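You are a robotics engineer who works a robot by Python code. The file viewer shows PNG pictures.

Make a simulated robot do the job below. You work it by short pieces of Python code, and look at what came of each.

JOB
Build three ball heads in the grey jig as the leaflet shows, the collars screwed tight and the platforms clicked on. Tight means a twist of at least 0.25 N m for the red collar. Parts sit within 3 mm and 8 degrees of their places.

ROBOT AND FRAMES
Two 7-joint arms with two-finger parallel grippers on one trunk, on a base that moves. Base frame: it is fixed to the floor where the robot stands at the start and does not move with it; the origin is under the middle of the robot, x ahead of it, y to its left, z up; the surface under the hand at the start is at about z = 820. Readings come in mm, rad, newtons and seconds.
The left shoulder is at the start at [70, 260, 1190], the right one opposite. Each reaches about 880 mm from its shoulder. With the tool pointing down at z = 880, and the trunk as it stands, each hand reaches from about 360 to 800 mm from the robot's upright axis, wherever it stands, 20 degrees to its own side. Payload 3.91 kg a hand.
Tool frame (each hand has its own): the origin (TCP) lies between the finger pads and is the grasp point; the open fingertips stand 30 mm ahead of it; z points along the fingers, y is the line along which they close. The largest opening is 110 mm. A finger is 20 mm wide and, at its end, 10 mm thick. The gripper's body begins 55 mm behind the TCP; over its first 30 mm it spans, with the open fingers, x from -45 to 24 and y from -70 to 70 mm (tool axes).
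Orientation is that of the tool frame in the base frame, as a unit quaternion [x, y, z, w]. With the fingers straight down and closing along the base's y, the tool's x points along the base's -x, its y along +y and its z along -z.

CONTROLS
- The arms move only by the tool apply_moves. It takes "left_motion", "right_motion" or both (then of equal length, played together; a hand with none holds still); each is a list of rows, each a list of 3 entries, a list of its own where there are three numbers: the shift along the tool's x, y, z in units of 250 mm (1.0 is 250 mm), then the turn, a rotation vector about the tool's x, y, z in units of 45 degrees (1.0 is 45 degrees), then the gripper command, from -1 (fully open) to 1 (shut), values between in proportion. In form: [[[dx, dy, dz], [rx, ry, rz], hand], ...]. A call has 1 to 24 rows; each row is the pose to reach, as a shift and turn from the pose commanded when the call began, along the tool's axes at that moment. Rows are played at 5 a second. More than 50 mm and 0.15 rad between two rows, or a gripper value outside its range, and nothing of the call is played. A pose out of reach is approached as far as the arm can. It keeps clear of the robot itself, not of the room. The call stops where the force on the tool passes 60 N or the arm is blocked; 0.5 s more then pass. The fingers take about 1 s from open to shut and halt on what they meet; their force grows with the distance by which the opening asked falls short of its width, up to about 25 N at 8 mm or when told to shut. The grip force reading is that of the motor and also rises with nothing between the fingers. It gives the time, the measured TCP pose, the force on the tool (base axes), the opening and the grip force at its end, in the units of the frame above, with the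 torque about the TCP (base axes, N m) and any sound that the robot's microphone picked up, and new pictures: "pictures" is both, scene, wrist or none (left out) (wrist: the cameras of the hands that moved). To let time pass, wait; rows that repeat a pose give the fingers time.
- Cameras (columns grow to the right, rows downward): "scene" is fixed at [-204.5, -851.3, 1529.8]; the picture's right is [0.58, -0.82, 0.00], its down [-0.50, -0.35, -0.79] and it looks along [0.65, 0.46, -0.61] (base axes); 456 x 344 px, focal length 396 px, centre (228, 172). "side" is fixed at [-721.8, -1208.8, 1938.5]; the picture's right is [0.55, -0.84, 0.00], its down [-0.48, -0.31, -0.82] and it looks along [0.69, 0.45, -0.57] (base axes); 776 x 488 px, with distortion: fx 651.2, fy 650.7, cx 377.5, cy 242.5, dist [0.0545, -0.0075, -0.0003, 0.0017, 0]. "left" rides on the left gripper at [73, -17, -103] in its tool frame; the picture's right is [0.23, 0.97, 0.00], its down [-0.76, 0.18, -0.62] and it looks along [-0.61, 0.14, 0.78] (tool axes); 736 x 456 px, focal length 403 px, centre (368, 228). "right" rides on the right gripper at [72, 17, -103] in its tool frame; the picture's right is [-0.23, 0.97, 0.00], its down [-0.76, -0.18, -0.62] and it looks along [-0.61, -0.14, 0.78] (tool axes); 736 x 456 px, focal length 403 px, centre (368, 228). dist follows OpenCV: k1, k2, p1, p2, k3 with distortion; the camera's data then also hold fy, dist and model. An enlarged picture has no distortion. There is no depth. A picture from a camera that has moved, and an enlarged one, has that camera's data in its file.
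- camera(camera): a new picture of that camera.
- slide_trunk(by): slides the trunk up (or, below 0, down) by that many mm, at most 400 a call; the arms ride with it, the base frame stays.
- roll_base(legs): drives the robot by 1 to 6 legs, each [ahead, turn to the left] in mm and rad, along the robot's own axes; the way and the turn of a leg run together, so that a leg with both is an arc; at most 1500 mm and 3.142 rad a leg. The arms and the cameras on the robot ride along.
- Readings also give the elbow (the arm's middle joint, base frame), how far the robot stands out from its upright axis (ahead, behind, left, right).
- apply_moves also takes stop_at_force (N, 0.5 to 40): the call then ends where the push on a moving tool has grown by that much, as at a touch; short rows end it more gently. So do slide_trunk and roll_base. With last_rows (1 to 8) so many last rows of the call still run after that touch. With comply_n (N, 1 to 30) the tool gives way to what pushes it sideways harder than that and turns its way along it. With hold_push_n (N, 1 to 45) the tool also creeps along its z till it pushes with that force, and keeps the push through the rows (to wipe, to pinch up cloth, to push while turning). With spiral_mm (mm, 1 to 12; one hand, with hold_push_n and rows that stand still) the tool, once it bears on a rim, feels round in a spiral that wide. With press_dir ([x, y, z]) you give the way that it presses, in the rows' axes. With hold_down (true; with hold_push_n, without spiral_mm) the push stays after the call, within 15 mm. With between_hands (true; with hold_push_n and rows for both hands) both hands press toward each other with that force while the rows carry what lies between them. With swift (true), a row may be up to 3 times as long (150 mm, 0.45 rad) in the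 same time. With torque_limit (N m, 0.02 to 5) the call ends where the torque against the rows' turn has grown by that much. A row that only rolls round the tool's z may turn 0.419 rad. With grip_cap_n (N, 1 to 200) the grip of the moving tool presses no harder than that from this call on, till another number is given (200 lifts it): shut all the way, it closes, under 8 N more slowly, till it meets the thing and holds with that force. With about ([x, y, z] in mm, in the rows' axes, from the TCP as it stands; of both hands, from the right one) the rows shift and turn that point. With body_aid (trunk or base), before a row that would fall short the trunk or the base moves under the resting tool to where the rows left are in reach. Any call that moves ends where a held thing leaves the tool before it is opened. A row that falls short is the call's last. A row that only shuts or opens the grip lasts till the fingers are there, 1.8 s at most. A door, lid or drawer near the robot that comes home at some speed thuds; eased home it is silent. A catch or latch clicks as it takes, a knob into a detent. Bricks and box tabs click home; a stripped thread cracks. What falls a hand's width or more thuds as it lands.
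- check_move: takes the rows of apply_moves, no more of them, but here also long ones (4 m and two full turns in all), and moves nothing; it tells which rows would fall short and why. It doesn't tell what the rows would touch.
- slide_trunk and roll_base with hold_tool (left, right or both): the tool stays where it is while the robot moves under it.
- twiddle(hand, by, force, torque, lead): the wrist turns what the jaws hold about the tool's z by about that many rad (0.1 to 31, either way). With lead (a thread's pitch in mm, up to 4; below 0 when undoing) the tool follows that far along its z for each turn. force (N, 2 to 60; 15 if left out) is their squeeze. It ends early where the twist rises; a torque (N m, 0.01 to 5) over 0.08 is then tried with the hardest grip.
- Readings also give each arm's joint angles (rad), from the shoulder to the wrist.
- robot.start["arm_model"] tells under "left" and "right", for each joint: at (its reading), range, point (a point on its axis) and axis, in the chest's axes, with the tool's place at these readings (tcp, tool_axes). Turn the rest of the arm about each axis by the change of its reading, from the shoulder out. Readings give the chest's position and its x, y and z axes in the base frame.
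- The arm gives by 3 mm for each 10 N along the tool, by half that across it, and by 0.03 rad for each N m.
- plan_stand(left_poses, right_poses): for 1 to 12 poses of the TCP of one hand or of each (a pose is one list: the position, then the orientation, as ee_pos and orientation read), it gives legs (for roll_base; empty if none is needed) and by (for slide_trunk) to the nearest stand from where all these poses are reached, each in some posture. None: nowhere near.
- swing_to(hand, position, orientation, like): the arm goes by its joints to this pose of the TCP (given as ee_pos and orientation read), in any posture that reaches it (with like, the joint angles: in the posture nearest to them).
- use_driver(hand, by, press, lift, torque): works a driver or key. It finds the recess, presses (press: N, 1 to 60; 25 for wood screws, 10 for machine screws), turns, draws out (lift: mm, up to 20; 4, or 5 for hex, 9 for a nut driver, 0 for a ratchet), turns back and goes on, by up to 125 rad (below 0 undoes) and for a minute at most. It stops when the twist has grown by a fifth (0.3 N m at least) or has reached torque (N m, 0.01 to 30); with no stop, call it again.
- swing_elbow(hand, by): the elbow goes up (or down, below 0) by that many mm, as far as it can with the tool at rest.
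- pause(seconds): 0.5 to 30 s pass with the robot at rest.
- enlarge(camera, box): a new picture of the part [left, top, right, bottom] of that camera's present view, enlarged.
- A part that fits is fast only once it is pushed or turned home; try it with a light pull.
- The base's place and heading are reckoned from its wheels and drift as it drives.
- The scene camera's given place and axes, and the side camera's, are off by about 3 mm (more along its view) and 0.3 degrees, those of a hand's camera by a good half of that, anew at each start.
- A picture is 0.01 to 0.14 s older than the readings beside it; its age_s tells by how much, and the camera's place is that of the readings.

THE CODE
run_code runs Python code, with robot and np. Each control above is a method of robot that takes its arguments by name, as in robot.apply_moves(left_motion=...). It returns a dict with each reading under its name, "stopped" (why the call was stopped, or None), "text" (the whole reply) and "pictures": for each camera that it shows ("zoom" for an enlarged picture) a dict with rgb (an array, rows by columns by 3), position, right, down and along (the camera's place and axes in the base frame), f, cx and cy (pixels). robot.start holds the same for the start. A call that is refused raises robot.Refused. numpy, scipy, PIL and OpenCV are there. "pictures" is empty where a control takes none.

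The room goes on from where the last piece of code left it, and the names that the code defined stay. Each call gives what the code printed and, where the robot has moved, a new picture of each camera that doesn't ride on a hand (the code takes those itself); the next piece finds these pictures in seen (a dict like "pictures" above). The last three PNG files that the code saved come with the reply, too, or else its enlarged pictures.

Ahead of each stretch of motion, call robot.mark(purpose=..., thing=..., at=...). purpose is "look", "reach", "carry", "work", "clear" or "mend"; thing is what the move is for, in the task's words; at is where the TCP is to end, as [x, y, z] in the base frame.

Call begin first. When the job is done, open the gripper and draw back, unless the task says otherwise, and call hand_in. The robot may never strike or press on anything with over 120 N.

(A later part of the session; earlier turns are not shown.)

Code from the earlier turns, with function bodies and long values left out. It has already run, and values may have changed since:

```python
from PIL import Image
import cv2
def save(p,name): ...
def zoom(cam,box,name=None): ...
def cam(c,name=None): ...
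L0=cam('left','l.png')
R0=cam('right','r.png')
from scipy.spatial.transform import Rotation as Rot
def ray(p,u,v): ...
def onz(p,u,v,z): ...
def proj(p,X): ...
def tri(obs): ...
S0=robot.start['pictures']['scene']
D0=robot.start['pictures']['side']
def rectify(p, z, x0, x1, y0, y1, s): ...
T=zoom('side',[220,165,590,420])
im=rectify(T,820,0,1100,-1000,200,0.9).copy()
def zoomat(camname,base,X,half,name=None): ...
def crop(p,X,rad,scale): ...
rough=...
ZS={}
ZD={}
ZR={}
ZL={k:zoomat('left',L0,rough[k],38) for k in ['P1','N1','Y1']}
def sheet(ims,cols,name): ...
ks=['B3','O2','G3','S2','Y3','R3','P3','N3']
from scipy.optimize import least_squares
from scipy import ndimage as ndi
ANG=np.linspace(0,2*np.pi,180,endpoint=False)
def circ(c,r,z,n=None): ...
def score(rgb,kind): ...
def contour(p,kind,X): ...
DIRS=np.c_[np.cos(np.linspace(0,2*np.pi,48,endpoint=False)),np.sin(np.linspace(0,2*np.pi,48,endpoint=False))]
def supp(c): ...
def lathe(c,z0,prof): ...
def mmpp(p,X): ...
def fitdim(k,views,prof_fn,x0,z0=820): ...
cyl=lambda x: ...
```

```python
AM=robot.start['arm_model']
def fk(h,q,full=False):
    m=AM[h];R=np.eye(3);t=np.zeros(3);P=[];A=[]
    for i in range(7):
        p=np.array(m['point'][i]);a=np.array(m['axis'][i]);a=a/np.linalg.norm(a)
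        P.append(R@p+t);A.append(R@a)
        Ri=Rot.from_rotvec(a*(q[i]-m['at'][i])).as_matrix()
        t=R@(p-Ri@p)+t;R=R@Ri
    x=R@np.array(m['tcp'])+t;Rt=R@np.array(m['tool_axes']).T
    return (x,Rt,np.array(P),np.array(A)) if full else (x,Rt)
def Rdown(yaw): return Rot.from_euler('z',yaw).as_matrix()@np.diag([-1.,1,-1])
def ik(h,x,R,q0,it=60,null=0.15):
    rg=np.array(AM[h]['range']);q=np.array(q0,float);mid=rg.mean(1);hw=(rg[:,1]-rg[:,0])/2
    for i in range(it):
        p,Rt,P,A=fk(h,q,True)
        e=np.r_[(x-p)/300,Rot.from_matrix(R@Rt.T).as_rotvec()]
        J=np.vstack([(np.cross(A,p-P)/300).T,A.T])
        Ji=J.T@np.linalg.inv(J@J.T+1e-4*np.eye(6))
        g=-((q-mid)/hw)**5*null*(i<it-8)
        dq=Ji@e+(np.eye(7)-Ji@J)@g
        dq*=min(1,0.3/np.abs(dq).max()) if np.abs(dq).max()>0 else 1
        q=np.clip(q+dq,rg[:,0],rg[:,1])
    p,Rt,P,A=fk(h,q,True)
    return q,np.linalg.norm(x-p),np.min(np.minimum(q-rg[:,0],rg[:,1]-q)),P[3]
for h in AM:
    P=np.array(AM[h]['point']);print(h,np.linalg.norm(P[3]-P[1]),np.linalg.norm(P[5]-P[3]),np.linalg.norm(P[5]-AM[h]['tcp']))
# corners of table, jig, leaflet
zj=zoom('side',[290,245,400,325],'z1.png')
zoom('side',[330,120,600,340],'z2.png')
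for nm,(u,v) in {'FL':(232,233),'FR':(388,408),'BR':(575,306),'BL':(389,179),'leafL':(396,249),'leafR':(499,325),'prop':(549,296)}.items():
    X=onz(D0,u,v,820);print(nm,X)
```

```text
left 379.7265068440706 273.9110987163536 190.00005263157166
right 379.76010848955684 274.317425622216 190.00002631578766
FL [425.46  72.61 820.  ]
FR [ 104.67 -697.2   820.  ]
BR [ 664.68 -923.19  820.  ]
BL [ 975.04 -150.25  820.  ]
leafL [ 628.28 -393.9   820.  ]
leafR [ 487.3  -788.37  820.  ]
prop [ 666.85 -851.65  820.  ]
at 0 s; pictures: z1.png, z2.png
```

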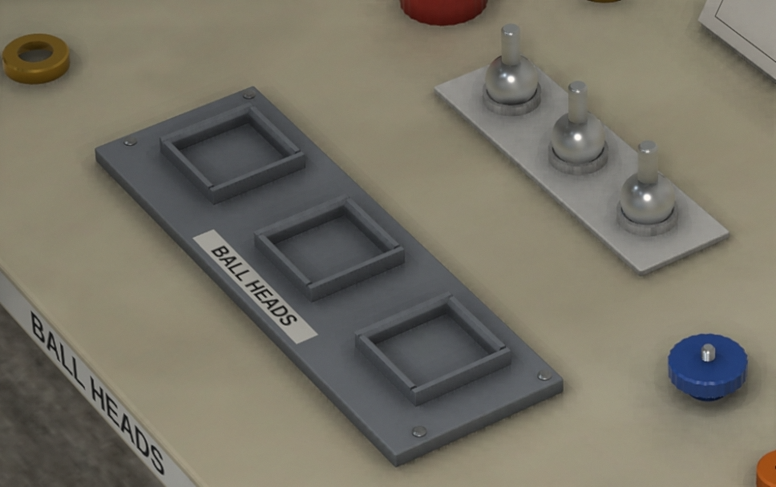

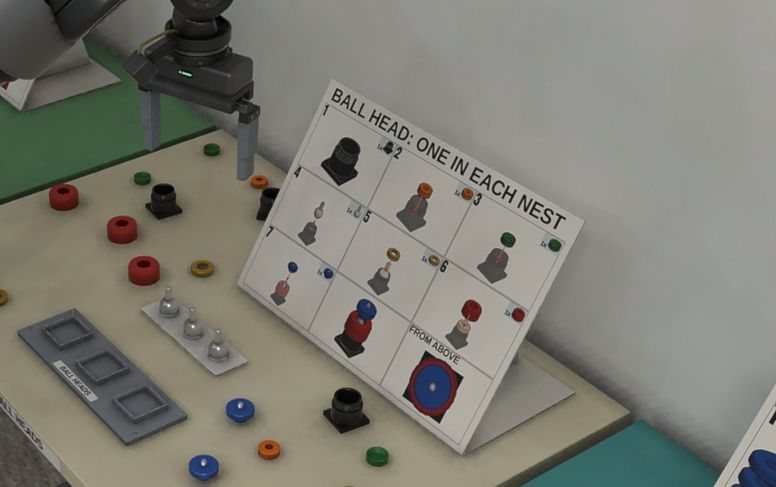

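```python
zl=zoom('side',[330,120,600,340])
BLf=onz(zl,237,287,821);BRf=onz(zl,464,455,821)
e=(BLf-BRf);print(BLf,BRf,np.linalg.norm(e));e/=np.linalg.norm(e)
def onplane(p,u,v,P0,n):
    o,d=ray(p,u,v);return o+d*np.dot(P0-o,n)/np.dot(d,n)
TL=onplane(zl,333,80,BLf,e);TR=onplane(zl,584,221,BRf,e);print(TL,TR,np.linalg.norm(TL-BLf))
print('leaf yaw',np.degrees(np.arctan2(-e[0],e[1])))
for k,c in {'plate':[(96,150),(255,87),(563,381),(397,455)]}.items():
    print([onz(zj,u,v,826) for u,v in c])
nest={'N1':[(161,143),(250,106),(305,155),(212,192)],'N2':[(255,233),(348,195),(405,249),(311,290)],'N3':[(356,337),(452,294),(511,348),(413,393)]}
for k,c in nest.items():
    Q=np.array([onz(zj,u,v,834) for u,v in c]);print(k,Q.mean(0),[np.linalg.norm(Q[i]-Q[i-1]).round(1) for i in range(4)],np.degrees(np.arctan2(*(Q[1]-Q[0]+Q[2]-Q[3])[1::-1])))
pos={'B1':(738,-198),'B2':(795,-345),'B3':(468,-643),'O1':(864,-285),'O2':(364,-599),'O3':(267,-691),'G1':(779,-133),'G2':(906,-174),'G3':(422,-709),
'Y1':(424,-146),'Y2':(629,-337),'Y3':(345,-714),'R1':(665,-74),'R2':(641,-195),'R3':(575,-278),'P1':(485,-52),'P2':(400,-535),'P3':(295,-553),
'S1':(522,-350),'S2':(502,-402),'S3':(480,-455),'N1':(414,-272),'N2':(382,-350),'N3':(352,-428)}
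Lset=['G2','O1','B2','P1','Y1','N1','N2','N3'];Rset=['B3','G3','O3','Y3','N2','N3']
U=np.array([np.cos(-0.375),np.sin(-0.375)]);V=np.array([-U[1],U[0]])
qL=np.array(robot.start['left_joint angles']);qR=np.array(robot.start['right_joint angles'])
def tochest(st,X):
    c,s=np.cos(st[2]),np.sin(st[2]);d=np.array(X[:2])-st[:2]
    return np.array([c*d[0]+s*d[1],-s*d[0]+c*d[1],X[2]-st[3]])
def reachinfo(st):
    out={}
    for h,S,sh in(('left',Lset,260),('right',Rset,-260)):
        for k in S:
            x=tochest(st,(*pos[k],850+190));out[h[0]+k]=(int(np.linalg.norm(x-[70,sh,0])),int(x[0]),int(x[1]))
    return out
for u,v,hd,z in[(130,-60,-30,1130),(150,-100,-20,1130),(180,-100,-20,1130),(160,-130,-15,1130),(180,-150,-10,1130)]:
    st=np.r_[u*U+v*V,-0.375+np.radians(hd),z];print(u,v,hd,st,reachinfo(st))
```

```text
[ 624.43 -396.41  821.  ] [ 483.98 -789.4   821.  ] 417.33517105512936
[ 767.83 -447.65 1081.78] [ 622.44 -838.88 1082.61] 301.98568734535286
leaf yaw -19.665888657640174
[array([ 382.86, -217.3 ,  826.  ]), array([ 462.58, -249.24,  826.  ]), array([ 364.1 , -488.81,  826.  ]), array([ 286.33, -456.64,  826.  ])]
N1 [ 409.91 -276.25  834.  ] [np.float64(45.3), np.float64(48.4), np.float64(47.0), np.float64(49.1)] -21.609831593097574
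N2 [ 379.17 -354.33  834.  ] [np.float64(48.6), np.float64(48.8), np.float64(47.7), np.float64(49.4)] -21.82256189361451
N3 [ 346.87 -433.05  834.  ] [np.float64(45.2), np.float64(50.1), np.float64(45.2), np.float64(50.7)] -21.16039441749418
130 -60 -30 [  98.99 -103.45   -0.9  1130.  ] {'lG2': (594, 557, 587), 'lO1': (599, 618, 485), 'lB2': (575, 622, 394), 'lP1': (174, 200, 334), 'lY1': (191, 235, 227), 'lN1': (297, 328, 141), 'lN2': (366, 369, 67), 'lN3': (441, 411, -4), 'rB3': (626, 651, -47), 'rG3': (626, 674, -124), 'rO3': (503, 564, -234), 'rY3': (572, 630, -187), 'rN2': (452, 369, 67), 'rN3': (436, 411, -4)}
150 -100 -20 [ 102.95 -147.99   -0.72 1130.  ] {'lG2': (610, 618, 512), 'lO1': (614, 660, 401), 'lB2': (588, 648, 310), 'lP1': (188, 222, 324), 'lY1': (197, 239, 214), 'lN1': (299, 315, 113), 'lN2': (365, 342, 33), 'lN3': (438, 372, -44), 'rB3': (554, 601, -128), 'rG3': (550, 610, -208), 'rO3': (424, 482, -298), 'rY3': (494, 556, -263), 'rN2': (410, 342, 33), 'rN3': (381, 372, -44)}
180 -100 -20 [ 130.86 -158.98   -0.72 1130.  ] {'lG2': (581, 590, 502), 'lO1': (584, 632, 391), 'lB2': (559, 620, 300), 'lP1': (163, 194, 314), 'lY1': (176, 210, 203), 'lN1': (282, 286, 102), 'lN2': (352, 314, 23), 'lN3': (427, 343, -55), 'rB3': (525, 573, -139), 'rG3': (521, 582, -219), 'rO3': (397, 454, -308), 'rY3': (467, 528, -273), 'rN2': (384, 314, 23), 'rN3': (353, 343, -55)}
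160 -130 -15 [ 101.27 -179.57   -0.64 1130.  ] {'lG2': (622, 643, 482), 'lO1': (622, 675, 368), 'lB2': (593, 656, 279), 'lP1': (198, 232, 330), 'lY1': (196, 239, 218), 'lN1': (293, 306, 111), 'lN2': (356, 327, 29), 'lN3': (427, 349, -50), 'rB3': (519, 570, -154), 'rG3': (511, 572, -234), 'rO3': (381, 437, -312), 'rY3': (453, 513, -284), 'rN2': (397, 327, 29), 'rN3': (360, 349, -50)}
180 -150 -10 [ 112.55 -205.51   -0.55 1130.  ] {'lG2': (623, 660, 441), 'lO1': (622, 682, 324), 'lB2': (592, 654, 237), 'lP1': (201, 237, 325), 'lY1': (193, 234, 213), 'lN1': (287, 291, 100), 'lN2': (349, 305, 17), 'lN3': (419, 320, -64), 'rB3': (475, 531, -187), 'rG3': (465, 526, -267), 'rO3': (335, 385, -333), 'rY3': (407, 463, -312), 'rN2': (374, 305, 17), 'rN3': (330, 320, -64)}
at 0 s; pictures: 080_zoom.png
```

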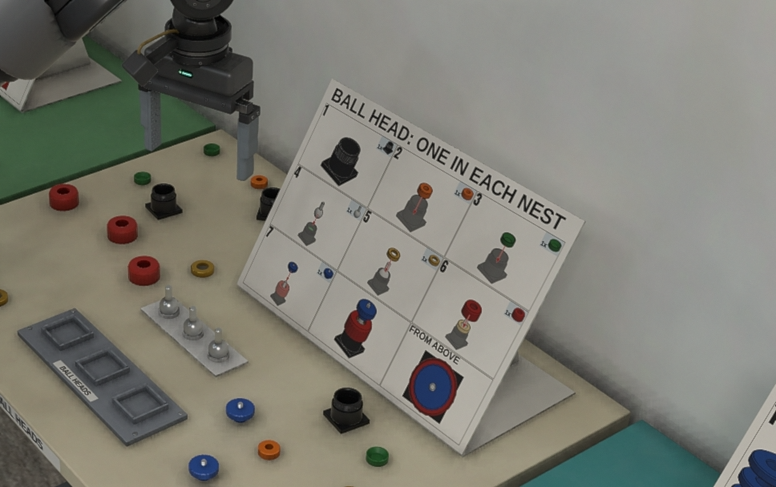

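```python
import time
def bestik(h,x,R,seeds):
    best=None
    for q0 in seeds:
        q,e,m,el=ik(h,x,R,q0,it=40)
        s=m if e<1 else -e/100
        if best is None or s>best[0]: best=(s,q,el)
    return best
seedL=[np.array([0.5,1.6,-0.6,1.6,-0.9,0.6,0]),qL];seedR=[qR,np.array([0.5,1.6,-0.6,1.6,-0.9,0.6,0])]
t=time.time()
def evalstand(st,v=False):
    out={}
    for h,S,seeds in(('left',Lset,seedL),('right',Rset,seedR)):
        for k in S:
            x=tochest(st,(*pos[k],852 if k[0]!='N' else 900))
            s,q,el=bestik(h,x,Rdown(-0.375-st[2]),seeds)
            out[h[0]+k]=round(float(s),2)
            if v: print(h,k,x,q,el)
    return out
for u,v,hd,z in[(150,-100,-20,1130),(150,-100,-20,1190),(180,-100,-20,1190),(180,-150,-10,1130),(130,-60,-30,1130)]:
    st=np.r_[u*U+v*V,-0.375+np.radians(hd),z];print(u,v,hd,z,evalstand(st))
print(time.time()-t)
st=np.r_[150*U-100*V,-0.375+np.radians(-20),1160];evalstand(st,True)
```

```text
150 -100 -20 1130 {'lG2': -0.04, 'lO1': -0.06, 'lB2': 0.08, 'lP1': -1.38, 'lY1': -1.17, 'lN1': 0.01, 'lN2': 0.27, 'lN3': 0.23, 'rB3': 0.19, 'rG3': 0.19, 'rO3': 0.2, 'rY3': 0.2, 'rN2': 0.0, 'rN3': 0.0}
150 -100 -20 1190 {'lG2': -0.1, 'lO1': -0.05, 'lB2': 0.06, 'lP1': -0.85, 'lY1': -0.71, 'lN1': 0.06, 'lN2': 0.31, 'lN3': 0.21, 'rB3': 0.18, 'rG3': 0.19, 'rO3': 0.21, 'rY3': 0.21, 'rN2': -0.05, 'rN3': 0.0}
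180 -100 -20 1190 {'lG2': 0.08, 'lO1': 0.07, 'lB2': 0.11, 'lP1': -1.1, 'lY1': -0.91, 'lN1': 0.0, 'lN2': 0.26, 'lN3': 0.16, 'rB3': 0.2, 'rG3': 0.2, 'rO3': 0.2, 'rY3': 0.21, 'rN2': 0.0, 'rN3': 0.0}
180 -150 -10 1130 {'lG2': 0.07, 'lO1': 0.06, 'lB2': 0.09, 'lP1': -1.2, 'lY1': -1.22, 'lN1': -0.13, 'lN2': 0.2, 'lN3': 0.14, 'rB3': 0.2, 'rG3': 0.19, 'rO3': 0.16, 'rY3': 0.18, 'rN2': 0.0, 'rN3': 0.0}
130 -60 -30 1130 {'lG2': 0.03, 'lO1': 0.03, 'lB2': 0.08, 'lP1': -1.56, 'lY1': -1.25, 'lN1': 0.0, 'lN2': 0.27, 'lN3': 0.35, 'rB3': 0.18, 'rG3': 0.17, 'rO3': 0.22, 'rY3': 0.18, 'rN2': 0.0, 'rN3': 0.02}
6.686691761016846
left G2 [ 618.81  512.49 -308.  ] [ 1.49  0.64 -1.55  0.55 -1.47 -0.01  1.83] [390.71 461.93 -24.43]
left O1 [ 660.88  401.51 -308.  ] [ 1.49  0.41 -1.51  0.45 -1.47 -0.05  1.95] [428.27 382.91 -26.19]
left B2 [ 648.93  310.86 -308.  ] [ 1.58  0.42 -1.8   0.94 -1.39  0.14  2.45] [428.12 386.03  -4.69]
left P1 [ 222.61  324.99 -308.  ] [ 1.63  0.97 -2.    2.51 -1.43 -0.31  3.  ] [308.11 556.04   0.61]
left Y1 [ 239.19  214.17 -308.  ] [ 1.77  0.22 -2.17  2.51 -1.18 -0.34  3.  ] [440.7  317.14  58.39]
left N1 [ 315.16  113.15 -260.  ] [ 1.91  0.14 -1.96  2.49 -1.1  -0.05 -2.1 ] [431.33 286.13 113.27]
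left N2 [ 342.86   33.53 -260.  ] [ 1.9  -0.02 -1.92  2.23 -1.1   0.05 -2.16] [431.09 224.73 111.31]
left N3 [ 372.06  -44.78 -260.  ] [ 1.9  -0.18 -1.92  1.93 -1.08  0.17 -2.27] [420.46 163.57 108.88]
right B3 [ 601.38 -129.   -308.  ] [ 1.65  0.18 -1.91  1.24 -1.28  0.17  2.3 ] [ 447.16 -298.64   18.01]
right G3 [ 610.64 -208.91 -308.  ] [ 1.65  0.34 -1.93  1.27 -1.28  0.17  2.17] [ 436.38 -357.26   19.24]
right O3 [ 482.6 -298.1 -308. ] [ 1.71  0.73 -1.95  1.93 -1.26 -0.    2.4 ] [ 369.85 -490.77   30.02]
right Y3 [ 556.27 -263.66 -308.  ] [ 1.68  0.55 -1.94  1.6  -1.26  0.09  2.27] [ 407.04 -432.41   27.27]
right N2 [ 342.86   33.53 -260.  ] [ 1.66 -0.13 -1.64  2.02 -1.46  0.05  3.  ] [ 439.54 -179.03   31.44]
right N3 [ 372.06  -44.78 -260.  ] [ 1.76  0.08 -1.77  2.16 -1.31  0.05  3.  ] [ 444.05 -260.87   64.61]
at 0 s; pictures: none, as the robot has not moved
```

```python
ST={k:v for k,v in robot.start.items() if k not in('pictures','arm_model')}
def pose(h,r=None):
    r=r or ST
    return np.array(r[h+'_ee_pos'],float),Rot.from_quat(r[h+'_orientation']).as_matrix()
def row(p0,R0,p,R,g):
    return [list(map(float,R0.T@(np.array(p)-p0)/250)),list(map(float,Rot.from_matrix(R0.T@R).as_rotvec()/(np.pi/4))),float(g)]
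def chk(h,ps):
    p0,R0=pose(h)
    r=robot.check_move(**{h+'_motion':[row(p0,R0,p,R,0) for p,R in ps]})
    return r
stA=np.r_[170*U-50*V,-0.375+np.radians(-20),1189];print(stA)
def virt(st,X): return tochest(st,X)+[0,0,1189]
r=chk('left',[(virt(stA,(*pos['G2'],852)),Rdown(0.35))]);print(r)
r=chk('left',[(virt(stA,(*pos['P1'],852)),Rdown(0.9))]);print(r['text'])
zz=zoom('side',[60,330,400,488])
print('leg',onz(zz,497,307,0),onz(zz,473,283,0),'base rim',onz(zz,480,420,60))
print([(np.dot(x[:2],U),np.dot(x[:2],V)) for x in(onz(zz,497,307,0),onz(zz,473,283,0))])
zoom('side',[330,380,480,488],'z1.png')
```

```text
[ 139.87 -108.79   -0.72 1189.  ]
{'stopped': None, 'text': 'left hand would fall short: row 1 (row 1: joint 3, 7 at its end (1 is at the shoulder); short by 287.0 mm and 0.157 rad; another posture of the arm reaches the last pose; with body_aid the robot looks for a place from which the rows are in reach)', 'left hand would fall short': 'row 1 (row 1: joint 3, 7 at its end (1 is at the shoulder); short by 287.0 mm and 0.157 rad; another posture of the arm reaches the last pose; with body_aid the robot looks for a place from which the rows are in reach)', 'pictures': {}}
left hand would fall short: row 1 (row 1: joint 4 at its end (1 is at the shoulder); short by 265.0 mm and 0.628 rad; the last pose is in reach with the trunk moved by 100.0 mm; with body_aid the robot looks for a place from which the rows are in reach)
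leg [471.28  16.59   0.  ] [488.88  83.78   0.  ] base rim [ 255.92 -139.35   60.  ]
[(np.float64(432.4492699502825), np.float64(188.05185901618202)), (np.float64(424.22181760962746), np.float64(257.0269778201157))]
at 0 s; pictures: scene, side, z1.png
```

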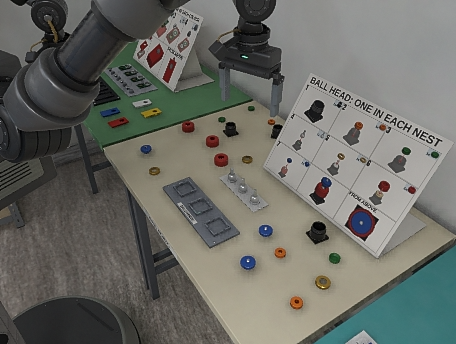

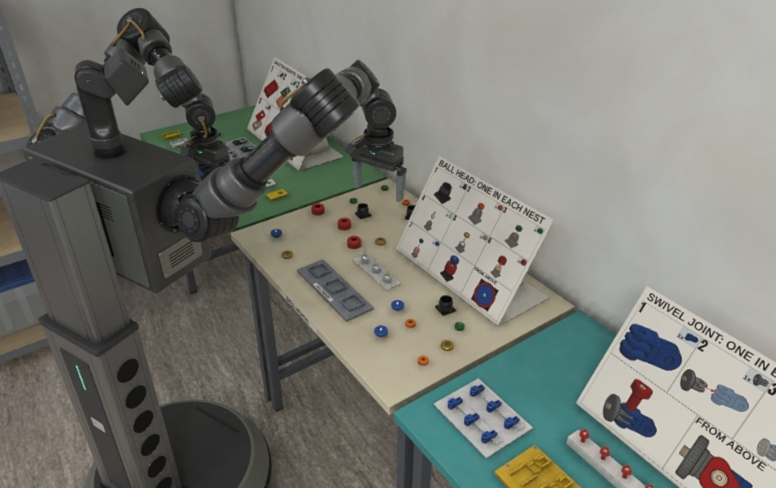

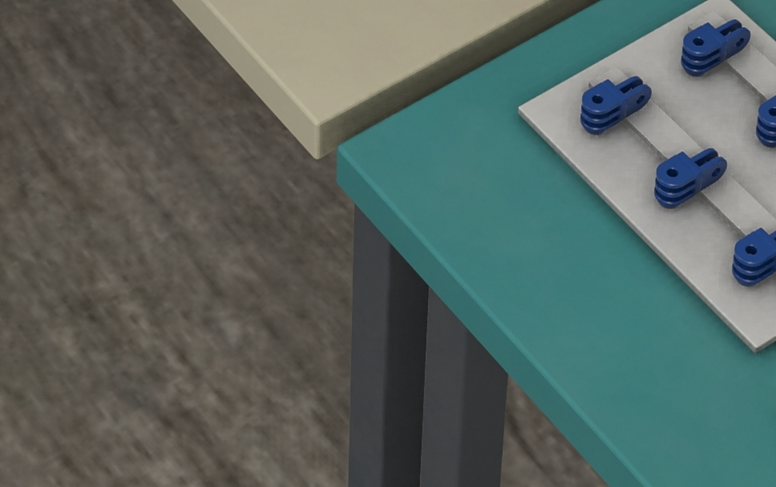

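```python
zc=zoom('side',[180,0,340,140],'z1.png')
zb=zoom('left',[540,100,736,300],'z2.png')
zg=zoom('side',[330,95,440,205],'z3.png')
print(zc['f'],zb['f'])
```

```text
2286.5 919.0
at 0 s; pictures: z1.png, z2.png, z3.png
```

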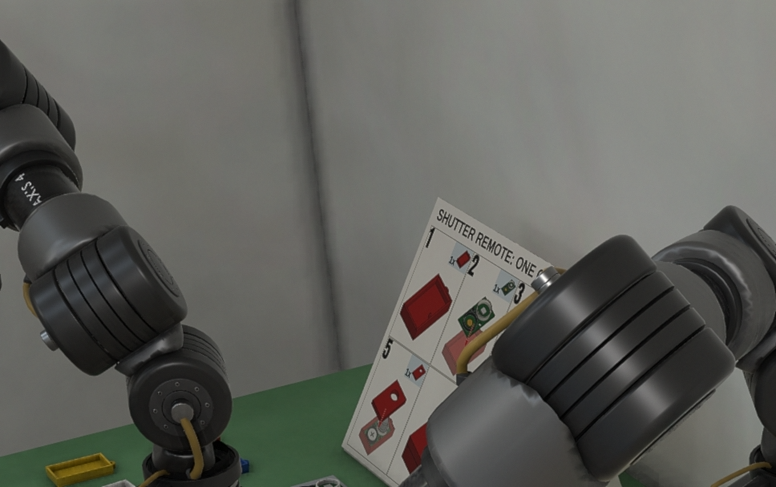

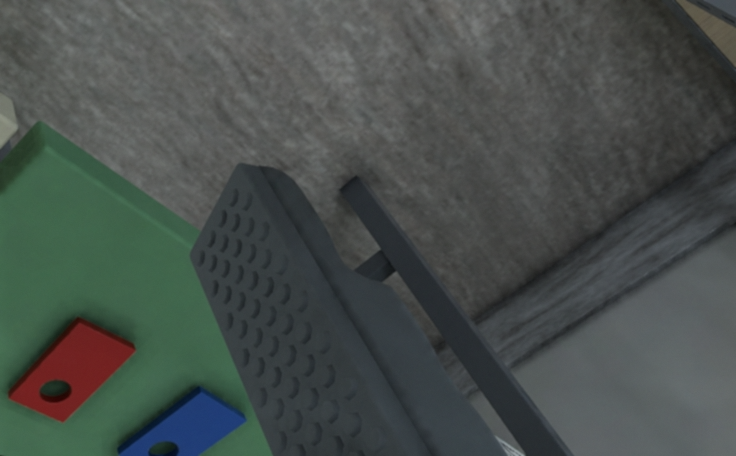

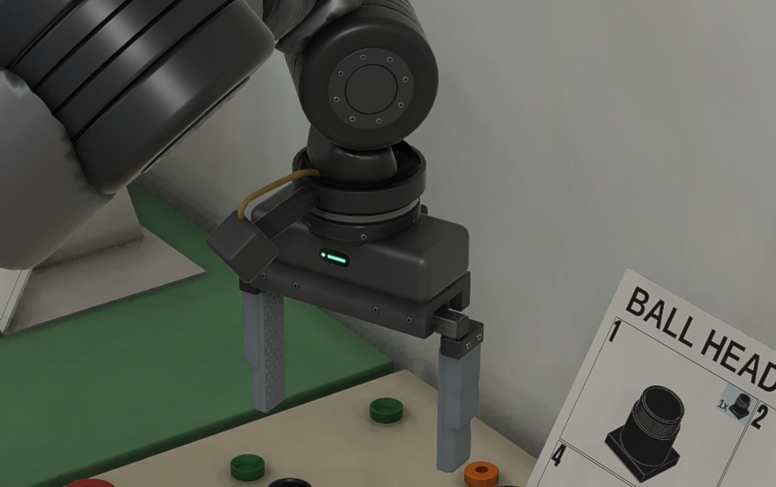

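```python
uv=lambda x:np.array([np.dot(x[:2],U),np.dot(x[:2],V)])
a=onz(zb,480,320,0);b=onz(zb,733,145,0);print(uv(a),uv(b))
vw=(uv(a)[1]+uv(b)[1])/2
for px in[(297,20),(340,360)]:
    X=onplane(zc,*px,np.r_[V*vw,0],np.r_[V,0]);print(uv(X),X[2])
print([uv(onz(D0,*p,820)) for p in[(575,306),(389,179),(232,233),(388,408)]])
ks=['B1','B2','B3']
def bright(im,g=2.2): return (255*(im/255.)**(1/g)).astype(np.uint8)
CB={k:crop(ZD[k],rough[k],42,6) for k in ks};CBs={k:crop(ZS[k],rough[k],42,6) for k in ks}
sheet([bright(CB[k]['rgb'],1.7) for k in ks]+[bright(CBs[k]['rgb'],1.7) for k in ks],3,'z1.png')
```

```text
[ 503.99 1456.64] [  91.38 1461.33]
[1000.67 1458.99] 1128.9564275052894
[1003.02 1458.99] 662.3988258214554
[array([ 956.63, -615.58]), array([962.31, 217.33]), array([369.3, 223.4]), array([ 352.76, -610.41])]
at 0 s; pictures: z1.png
```

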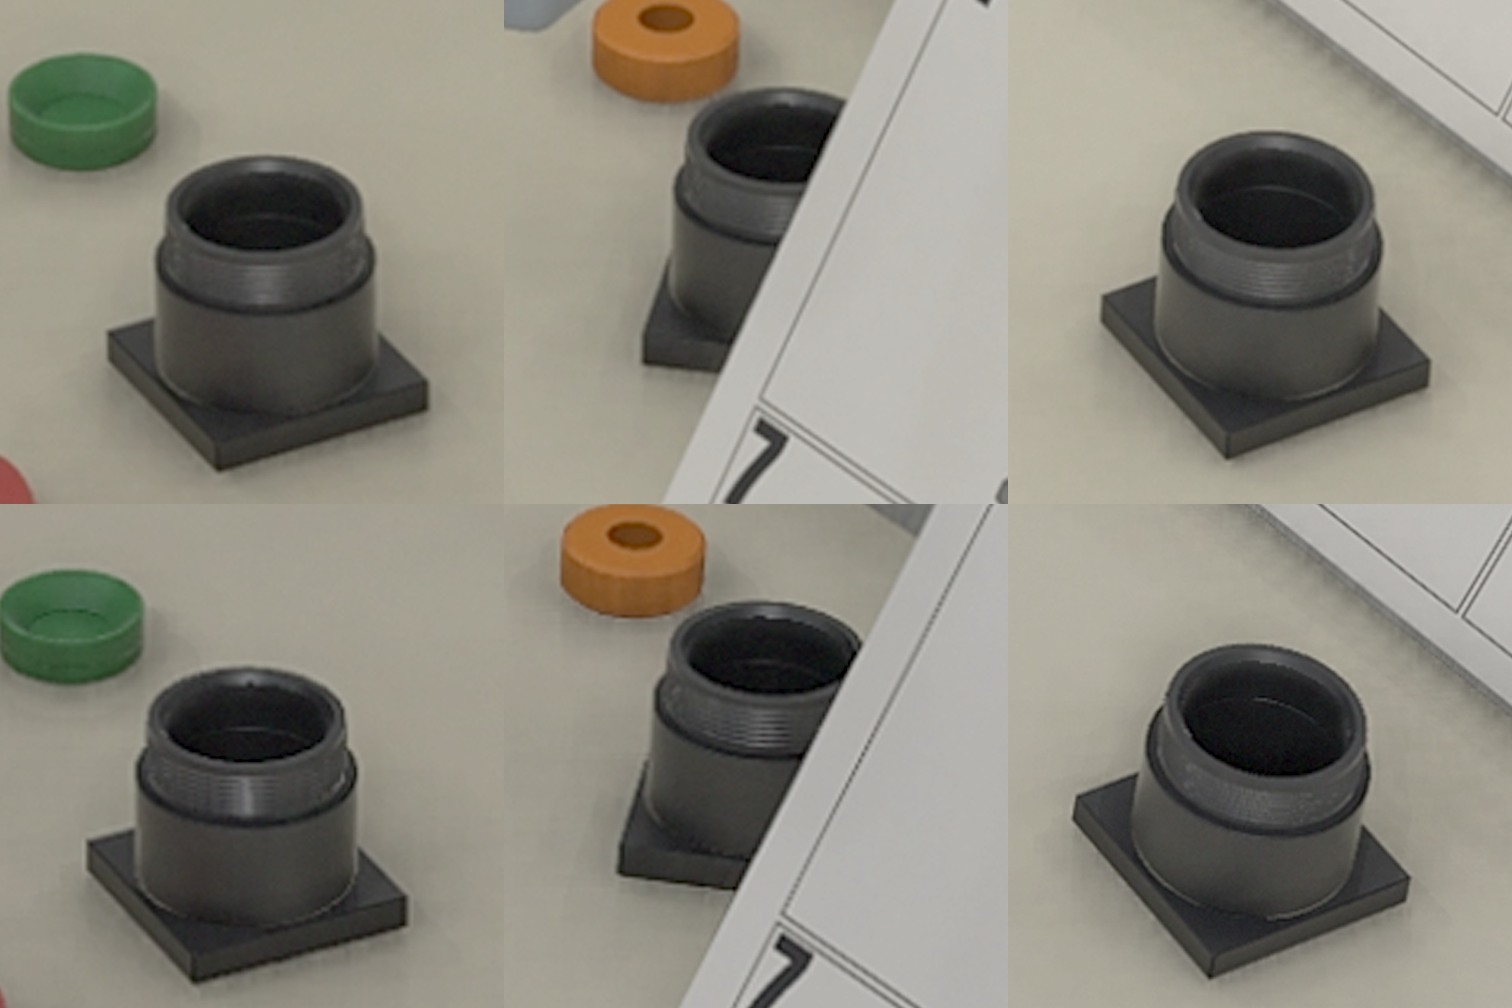

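```python
def sq(c,yaw,a,z):
    Rz=Rot.from_euler('z',yaw).as_matrix()[:2,:2]
    return np.c_[np.array(c[:2])+np.array([[1,1],[1,-1],[-1,-1],[-1,1]])*a/2@Rz.T,np.full(4,z)]
for k,pp in {'B1':[(108,357),(219,470),(428,406)],'B3':[(1102-1008,320),(1229-1008,458),(1429-1008,383)],'B2':[(643-504,362),(716-504,370)]}.items():
    Q=np.array([onz(CB[k],u,v,820) for u,v in pp]);d=np.diff(Q,axis=0)
    print(k,Q.round(1).tolist(),np.linalg.norm(d,axis=1),np.degrees(np.arctan2(d[:,1],d[:,0])),(Q[0]+Q[-1])/2)
# rim
c=(np.array(onz(CB['B3'],94,320,820))+onz(CB['B3'],421,383,820))/2
for z in (854,855,856,857,858): print(z,onz(CB['B3'],1276-1008,189,z)[:2]-c[:2])
print('B2 rim',onz(CB['B2'],784-504,141,856))
def ikfree(h,x,q0,mg=0.04):
    rg=np.array(AM[h]['range'])[:6]
    def f(q):
        p,R=fk(h,np.r_[q,0]);return np.r_[(p-x),300*(R[:,2]-[0,0,-1])]
    r=least_squares(f,np.clip(q0[:6],rg[:,0]+mg+1e-3,rg[:,1]-mg-1e-3),bounds=(rg[:,0]+mg,rg[:,1]-mg),max_nfev=60)
    return np.linalg.norm(r.fun),r.x
for dz in(-200,-240,-290,-340,-390):
    ok=[]
    for ang in(-45,0,25):
        a=np.radians(ang);rr=[]
        for r_ in list(range(240,341,20))+list(range(540,661,10)):
            e,q=ikfree('left',np.array([70+r_*np.cos(a),260+r_*np.sin(a),dz]),np.array([1.7,0.3+a*0.8,-1.8,1.5,-1.2,0]))
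            if e<0.5: rr.append(r_)
        ok.append((min(rr),max(rr)))
    print(dz,ok)
```

```text
B1 [[723.8, -178.2, 820.0], [705.1, -213.5, 820.0], [740.3, -231.5, 820.0]] [39.96 39.61] [-117.93  -27.1 ] [ 732.07 -204.84  820.  ]
B3 [[459.5, -618.8, 820.0], [440.3, -653.4, 820.0], [475.2, -672.4, 820.0]] [39.6  39.73] [-119.07  -28.51] [ 467.33 -645.62  820.  ]
B2 [[782.6, -331.1, 820.0], [787.2, -342.6, 820.0]] [12.37] [-68.42] [ 784.88 -336.81  820.  ]
854 [1.24 0.86]
855 [0.15 0.34]
856 [-0.95 -0.18]
857 [-2.05 -0.7 ]
858 [-3.15 -1.22]
B2 rim [ 805.25 -343.79  856.  ]
-200 [(300, 550), (300, 630), (300, 630)]
-240 [(300, 550), (300, 640), (300, 630)]
-290 [(280, 550), (280, 640), (280, 630)]
-340 [(260, 550), (260, 630), (260, 630)]
-390 [(240, 540), (240, 620), (240, 630)]
at 0 s; pictures: none, as the robot has not moved
```

```python
def camtool(p,r,h):
    x,R=pose(h,r)
    return R.T@(p['position']-x),R.T@np.array([p['right'],p['down'],p['along']]).T
for h,p in(('left',L0),('right',R0)):
    t,M=camtool(p,ST,h);print(h,t,np.round(M.T,4).tolist())
def draw(p,curves,col=(255,255,0),im=None,closed=False):
    im=p['rgb'].astype(np.uint8).copy() if im is None else im
    for c in curves:
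        q=np.atleast_2d(proj(p,c))
        cv2.polylines(im,[(q*16).astype(np.int32)],closed,col,1,cv2.LINE_AA,4)
    return im
ims=[];FT={}
for h,p in(('left',L0),('right',R0)):
    x,R=pose(h)
    for s in(1,-1):
        X=x+R@[0,s*55,22]
        z=zoomat(h,p,X,65);c=crop(z,X,22,14);FT[h,s]=c
        pts_=np.array([[10,s*55,0],[10,s*55,30],[-10,s*55,30],[-10,s*55,0]])@R.T+x
        ims.append(draw(c,[pts_],im=bright(c['rgb'],1.4)))
sheet(ims,2,'z1.png')
```

```text
left [  71.27  -17.02 -103.4 ] [[0.224, 0.9745, -0.0005], [-0.7624, 0.175, -0.623], [-0.6071, 0.1401, 0.7822]]
right [  71.8    15.1  -102.13] [[-0.2255, 0.9743, 0.0004], [-0.7601, -0.1757, -0.6257], [-0.6095, -0.1414, 0.7801]]
at 0 s; pictures: z1.png
```

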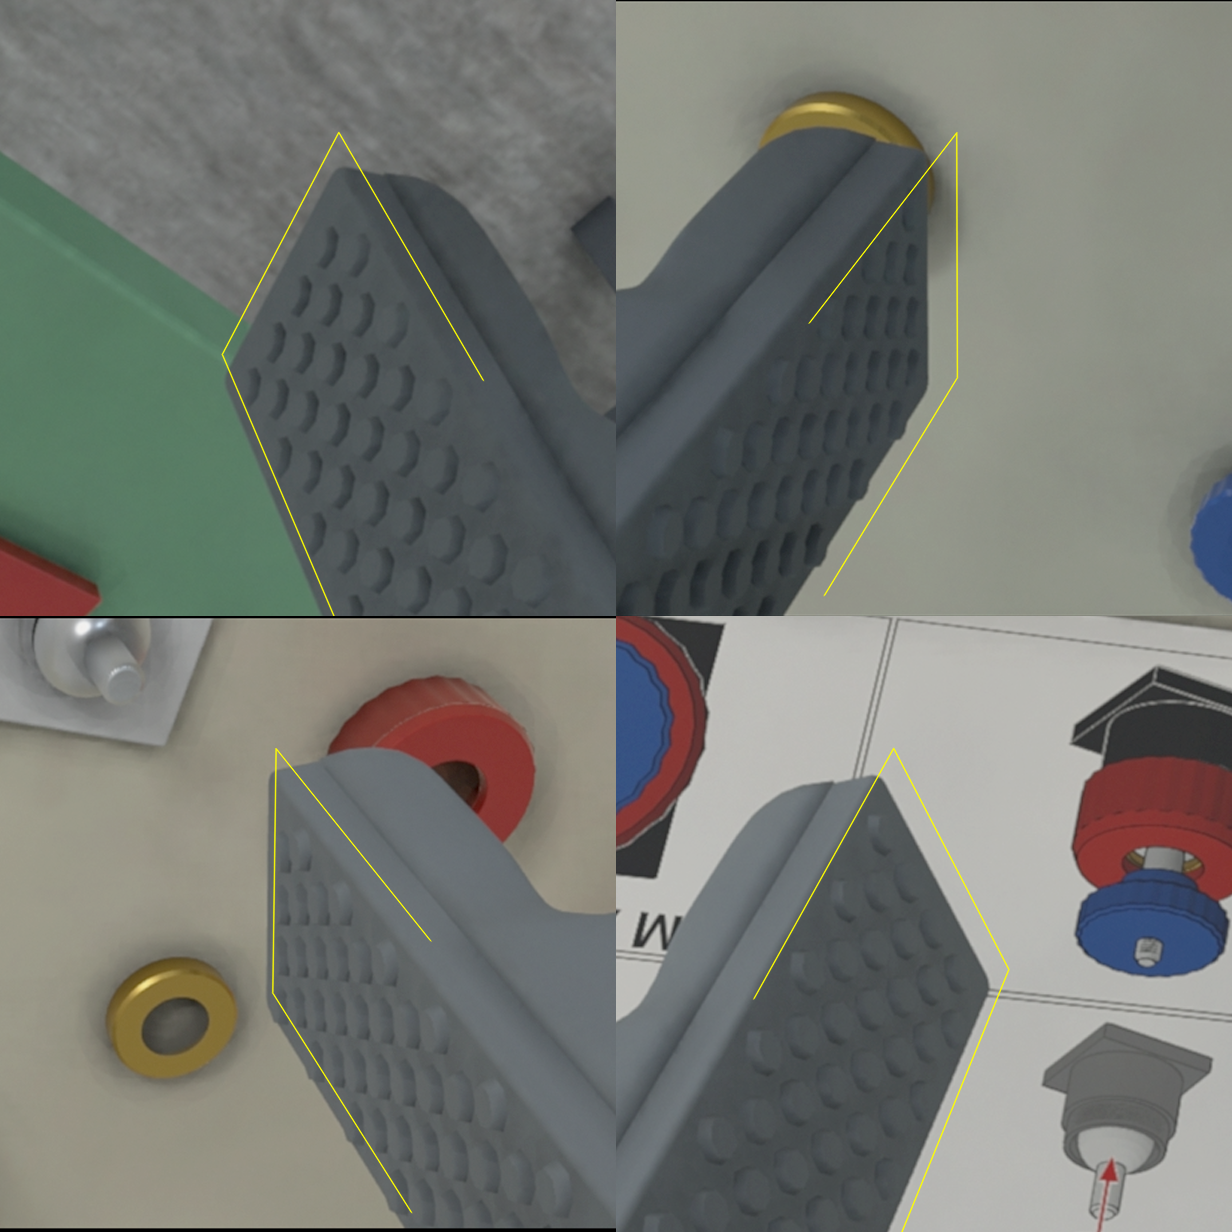

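```python
def nomM(sg):
    a=np.radians(13.0)*sg;b=np.arcsin(0.6245)
    rt=np.array([np.sin(a),np.cos(a),0]);hd=np.array([-np.cos(a),np.sin(a),0])
    al=hd*np.sin(b)+np.array([0,0,1])*np.cos(b);dn=hd*np.cos(b)-np.array([0,0,1])*np.sin(b)
    return np.array([rt,dn,al]).T
MNT={'left':[np.array([73.,-17,-103]),nomM(1)],'right':[np.array([73.,17,-103]),nomM(-1)]}
print(nomM(1).T.round(4).tolist())
def intool(p,h,t=None):
    q=dict(p);q['position']=MNT[h][0] if t is None else t;M=MNT[h][1];q['right'],q['down'],q['along']=M.T;return q
obs={('left',1):[(343,162),(222,378)],('left',-1):[(927-616,150),(928-616,390)],('right',1):[(269,770-616),(267,1012-616)],('right',-1):[(880-616,772-616),(992-616,988-616)]}
def f(x,free):
    out=[]
    for (h,s),pp in obs.items():
        t=x[:3] if h=='left' else x[3:6]
        g=x[6] if free else 55.6
        q=intool(FT[h,s],h,t)
        out+=list(((proj(q,np.array([[x[7],s*g,30],[-x[7],s*g,30]]))-np.array(pp))/14).ravel())
    return np.r_[out,(x[6]-55.5)*0.05]
for free in(0,1):
    r=least_squares(f,[73,-17,-103,73,17,-103,55.5,10],args=(free,));print(r.x,np.std(r.fun))
print(R0['position'],cam('right')['position'],cam('left')['position'])
```

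```text
[[0.225, 0.9744, 0.0], [-0.761, 0.1757, -0.6245], [-0.6085, 0.1405, 0.781]]
[  72.11  -16.26 -100.77   72.99   16.08 -101.9    55.5     9.86] 0.11683515862739662
[  71.98  -16.23 -100.54   72.86   16.05 -101.66   55.5     9.84] 0.1168351586364924
[ 360.1 -446.9 1262.2] [ 360.1 -446.9 1262.2] [ 245.7  -23.1 1189.5]
at 0 s; pictures: none, as the robot has not moved
```

```python
MNT['left'][0]=np.array([72.1,-16.3,-100.8]);MNT['right'][0]=np.array([73.0,16.1,-101.9])
pos.update({'B1':(732,-205),'B2':(805,-344),'B3':(467,-645.5),'N1':(410,-276),'N2':(379,-354.5),'N3':(347.5,-433)})
LOG=[]
def upd(r):
    for k,v in r.items():
        if k not in('pictures',): ST[k]=v
    LOG.append({k:v for k,v in r.items() if k!='pictures'})
    return r
robot.mark(purpose='reach',thing='black housings (stand in reach of all parts)',at=[352,-321,1086])
r=upd(robot.roll_base(legs=[[0,-0.725],[160,0]]))
print(r['text'])
L1=cam('left','l.png');R1=cam('right','r.png')
for h,p in(('left',L1),('right',R1)):
    t,M=camtool(p,ST,h);print(h,t,np.round(M.T,4).tolist())
```

```text
time_s: 4.1
left_ee_pos: [354.4, -321.3, 1086.6]
left_orientation: [0.353, 0.935, 0.0, 0.001]
left_wrist_force: [-0.5, 0.7, 0.5]
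left_torque: [0.01, -0.02, -0.01]
left_opening: 110.0
left_grasp_force: 0.0
left_joint angles: [2.197, -0.01, -1.583, 2.18, -1.164, 0.49, -2.421]
left_elbow: [553.4, -189.3, 1411.5]
right_ee_pos: [137.6, -740.0, 1160.1]
right_orientation: [0.355, 0.935, 0.001, 0.0]
right_wrist_force: [-0.4, -0.3, 0.5]
right_torque: [0.02, 0.0, 0.02]
right_opening: 110.1
right_grasp_force: 0.1
right_joint angles: [-0.3, 2.417, 0.307, 1.878, -1.159, 0.714, 2.302]
right_elbow: [-76.3, -606.7, 1459.1]
trunk travel left (down, up): [-700.0, 240.0]
robot x, y, heading: [120.9, -108.6, -0.725]
stands out: [485.0, 284.0, 323.0, 586.0]
chest position: [120.2, -107.2, 1190.8]
chest axes: [[0.748, -0.6637, 0.001], [0.6637, 0.748, 0.0001], [-0.0008, 0.0006, 1.0]]
left [  72.01  -16.74 -103.25] [[0.2252, 0.9743, -0.0006], [-0.7627, 0.1758, -0.6224], [-0.6063, 0.1408, 0.7826]]
right [  73.1    16.81 -101.92] [[-0.2275, 0.9737, 0.0003], [-0.7612, -0.1776, -0.6239], [-0.6074, -0.1421, 0.7816]]
at 4 s; pictures: scene, side, l.png, r.png
```

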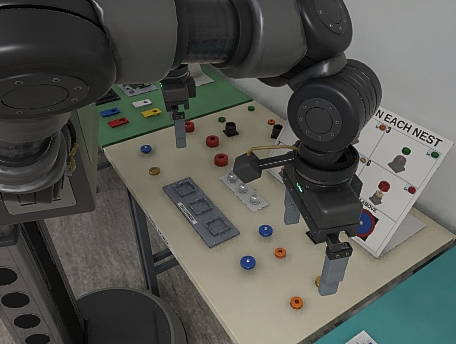

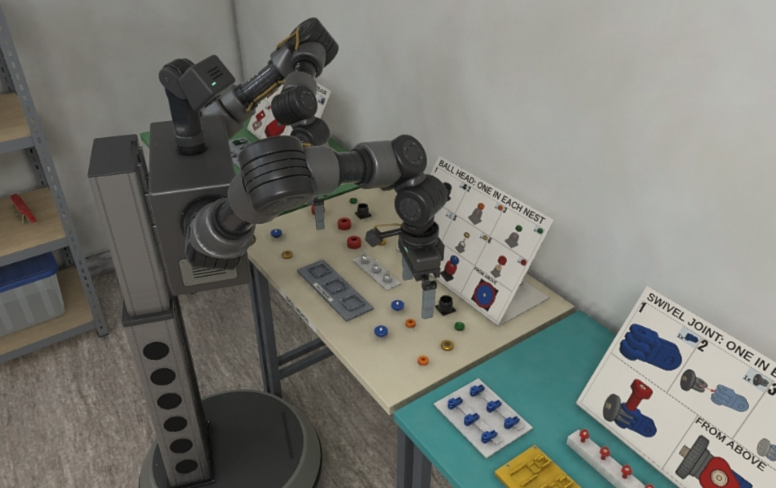

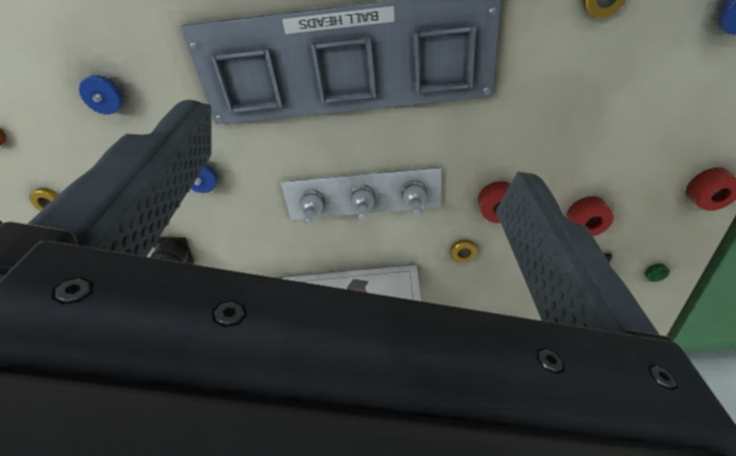

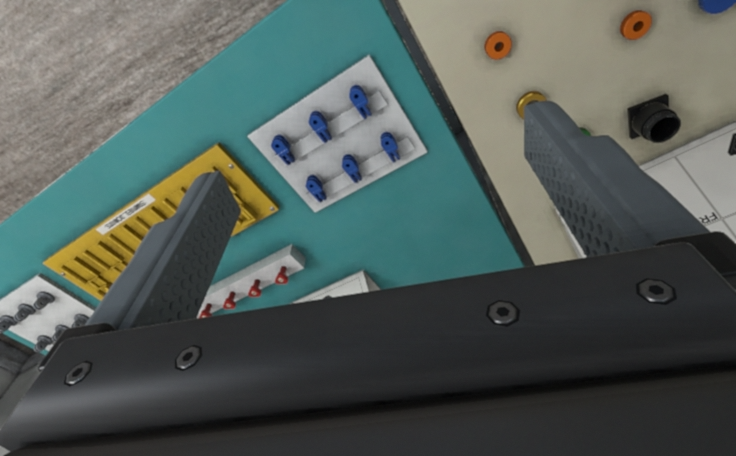

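```python
GIV={'left':np.array([72.4,-16.7,-102.7]),'right':np.array([72.4,16.7,-102.7])}
def toolfromcam(p,h):
    M=np.array([p['right'],p['down'],p['along']]).T
    u_,s_,vt=np.linalg.svd(M@MNT[h][1].T);R=u_@vt
    return p['position']-R@GIV[h],R
def fix(p,h):
    x,R=toolfromcam(p,h);q=dict(p);q['position']=x+R@MNT[h][0];q['tcp']=x;q['R']=R;q['hand']=h;return q
def hz(h,X,rad,base=None):
    base=base or BASE[h]
    d=np.dot(np.array(X)-base['position'],base['along']);half=max(rad*base['f']/d,38)
    return fix(zoomat(h,base,X,half),h)
BASE={'left':fix(L1,'left'),'right':fix(R1,'right')}
ZN={k:hz('left',(*pos[k],830),38) for k in('N1','N2','N3')}
CN={k:crop(ZN[k],(*pos[k],830),36,7) for k in ZN}
ZB=hz('left',(*pos['S2'],840),60);save(ZB,'z2.png')
ims=[]
for k in CN:
    ims.append(draw(CN[k],[sq(pos[k],-0.377,49,834),sq(pos[k],-0.377,41,826)],im=bright(CN[k]['rgb'],1.5),closed=True))
sheet(ims+[bright(CN[k]['rgb'],1.5) for k in CN],3,'z1.png')
```

```text
at 4 s; pictures: z2.png, z1.png
```

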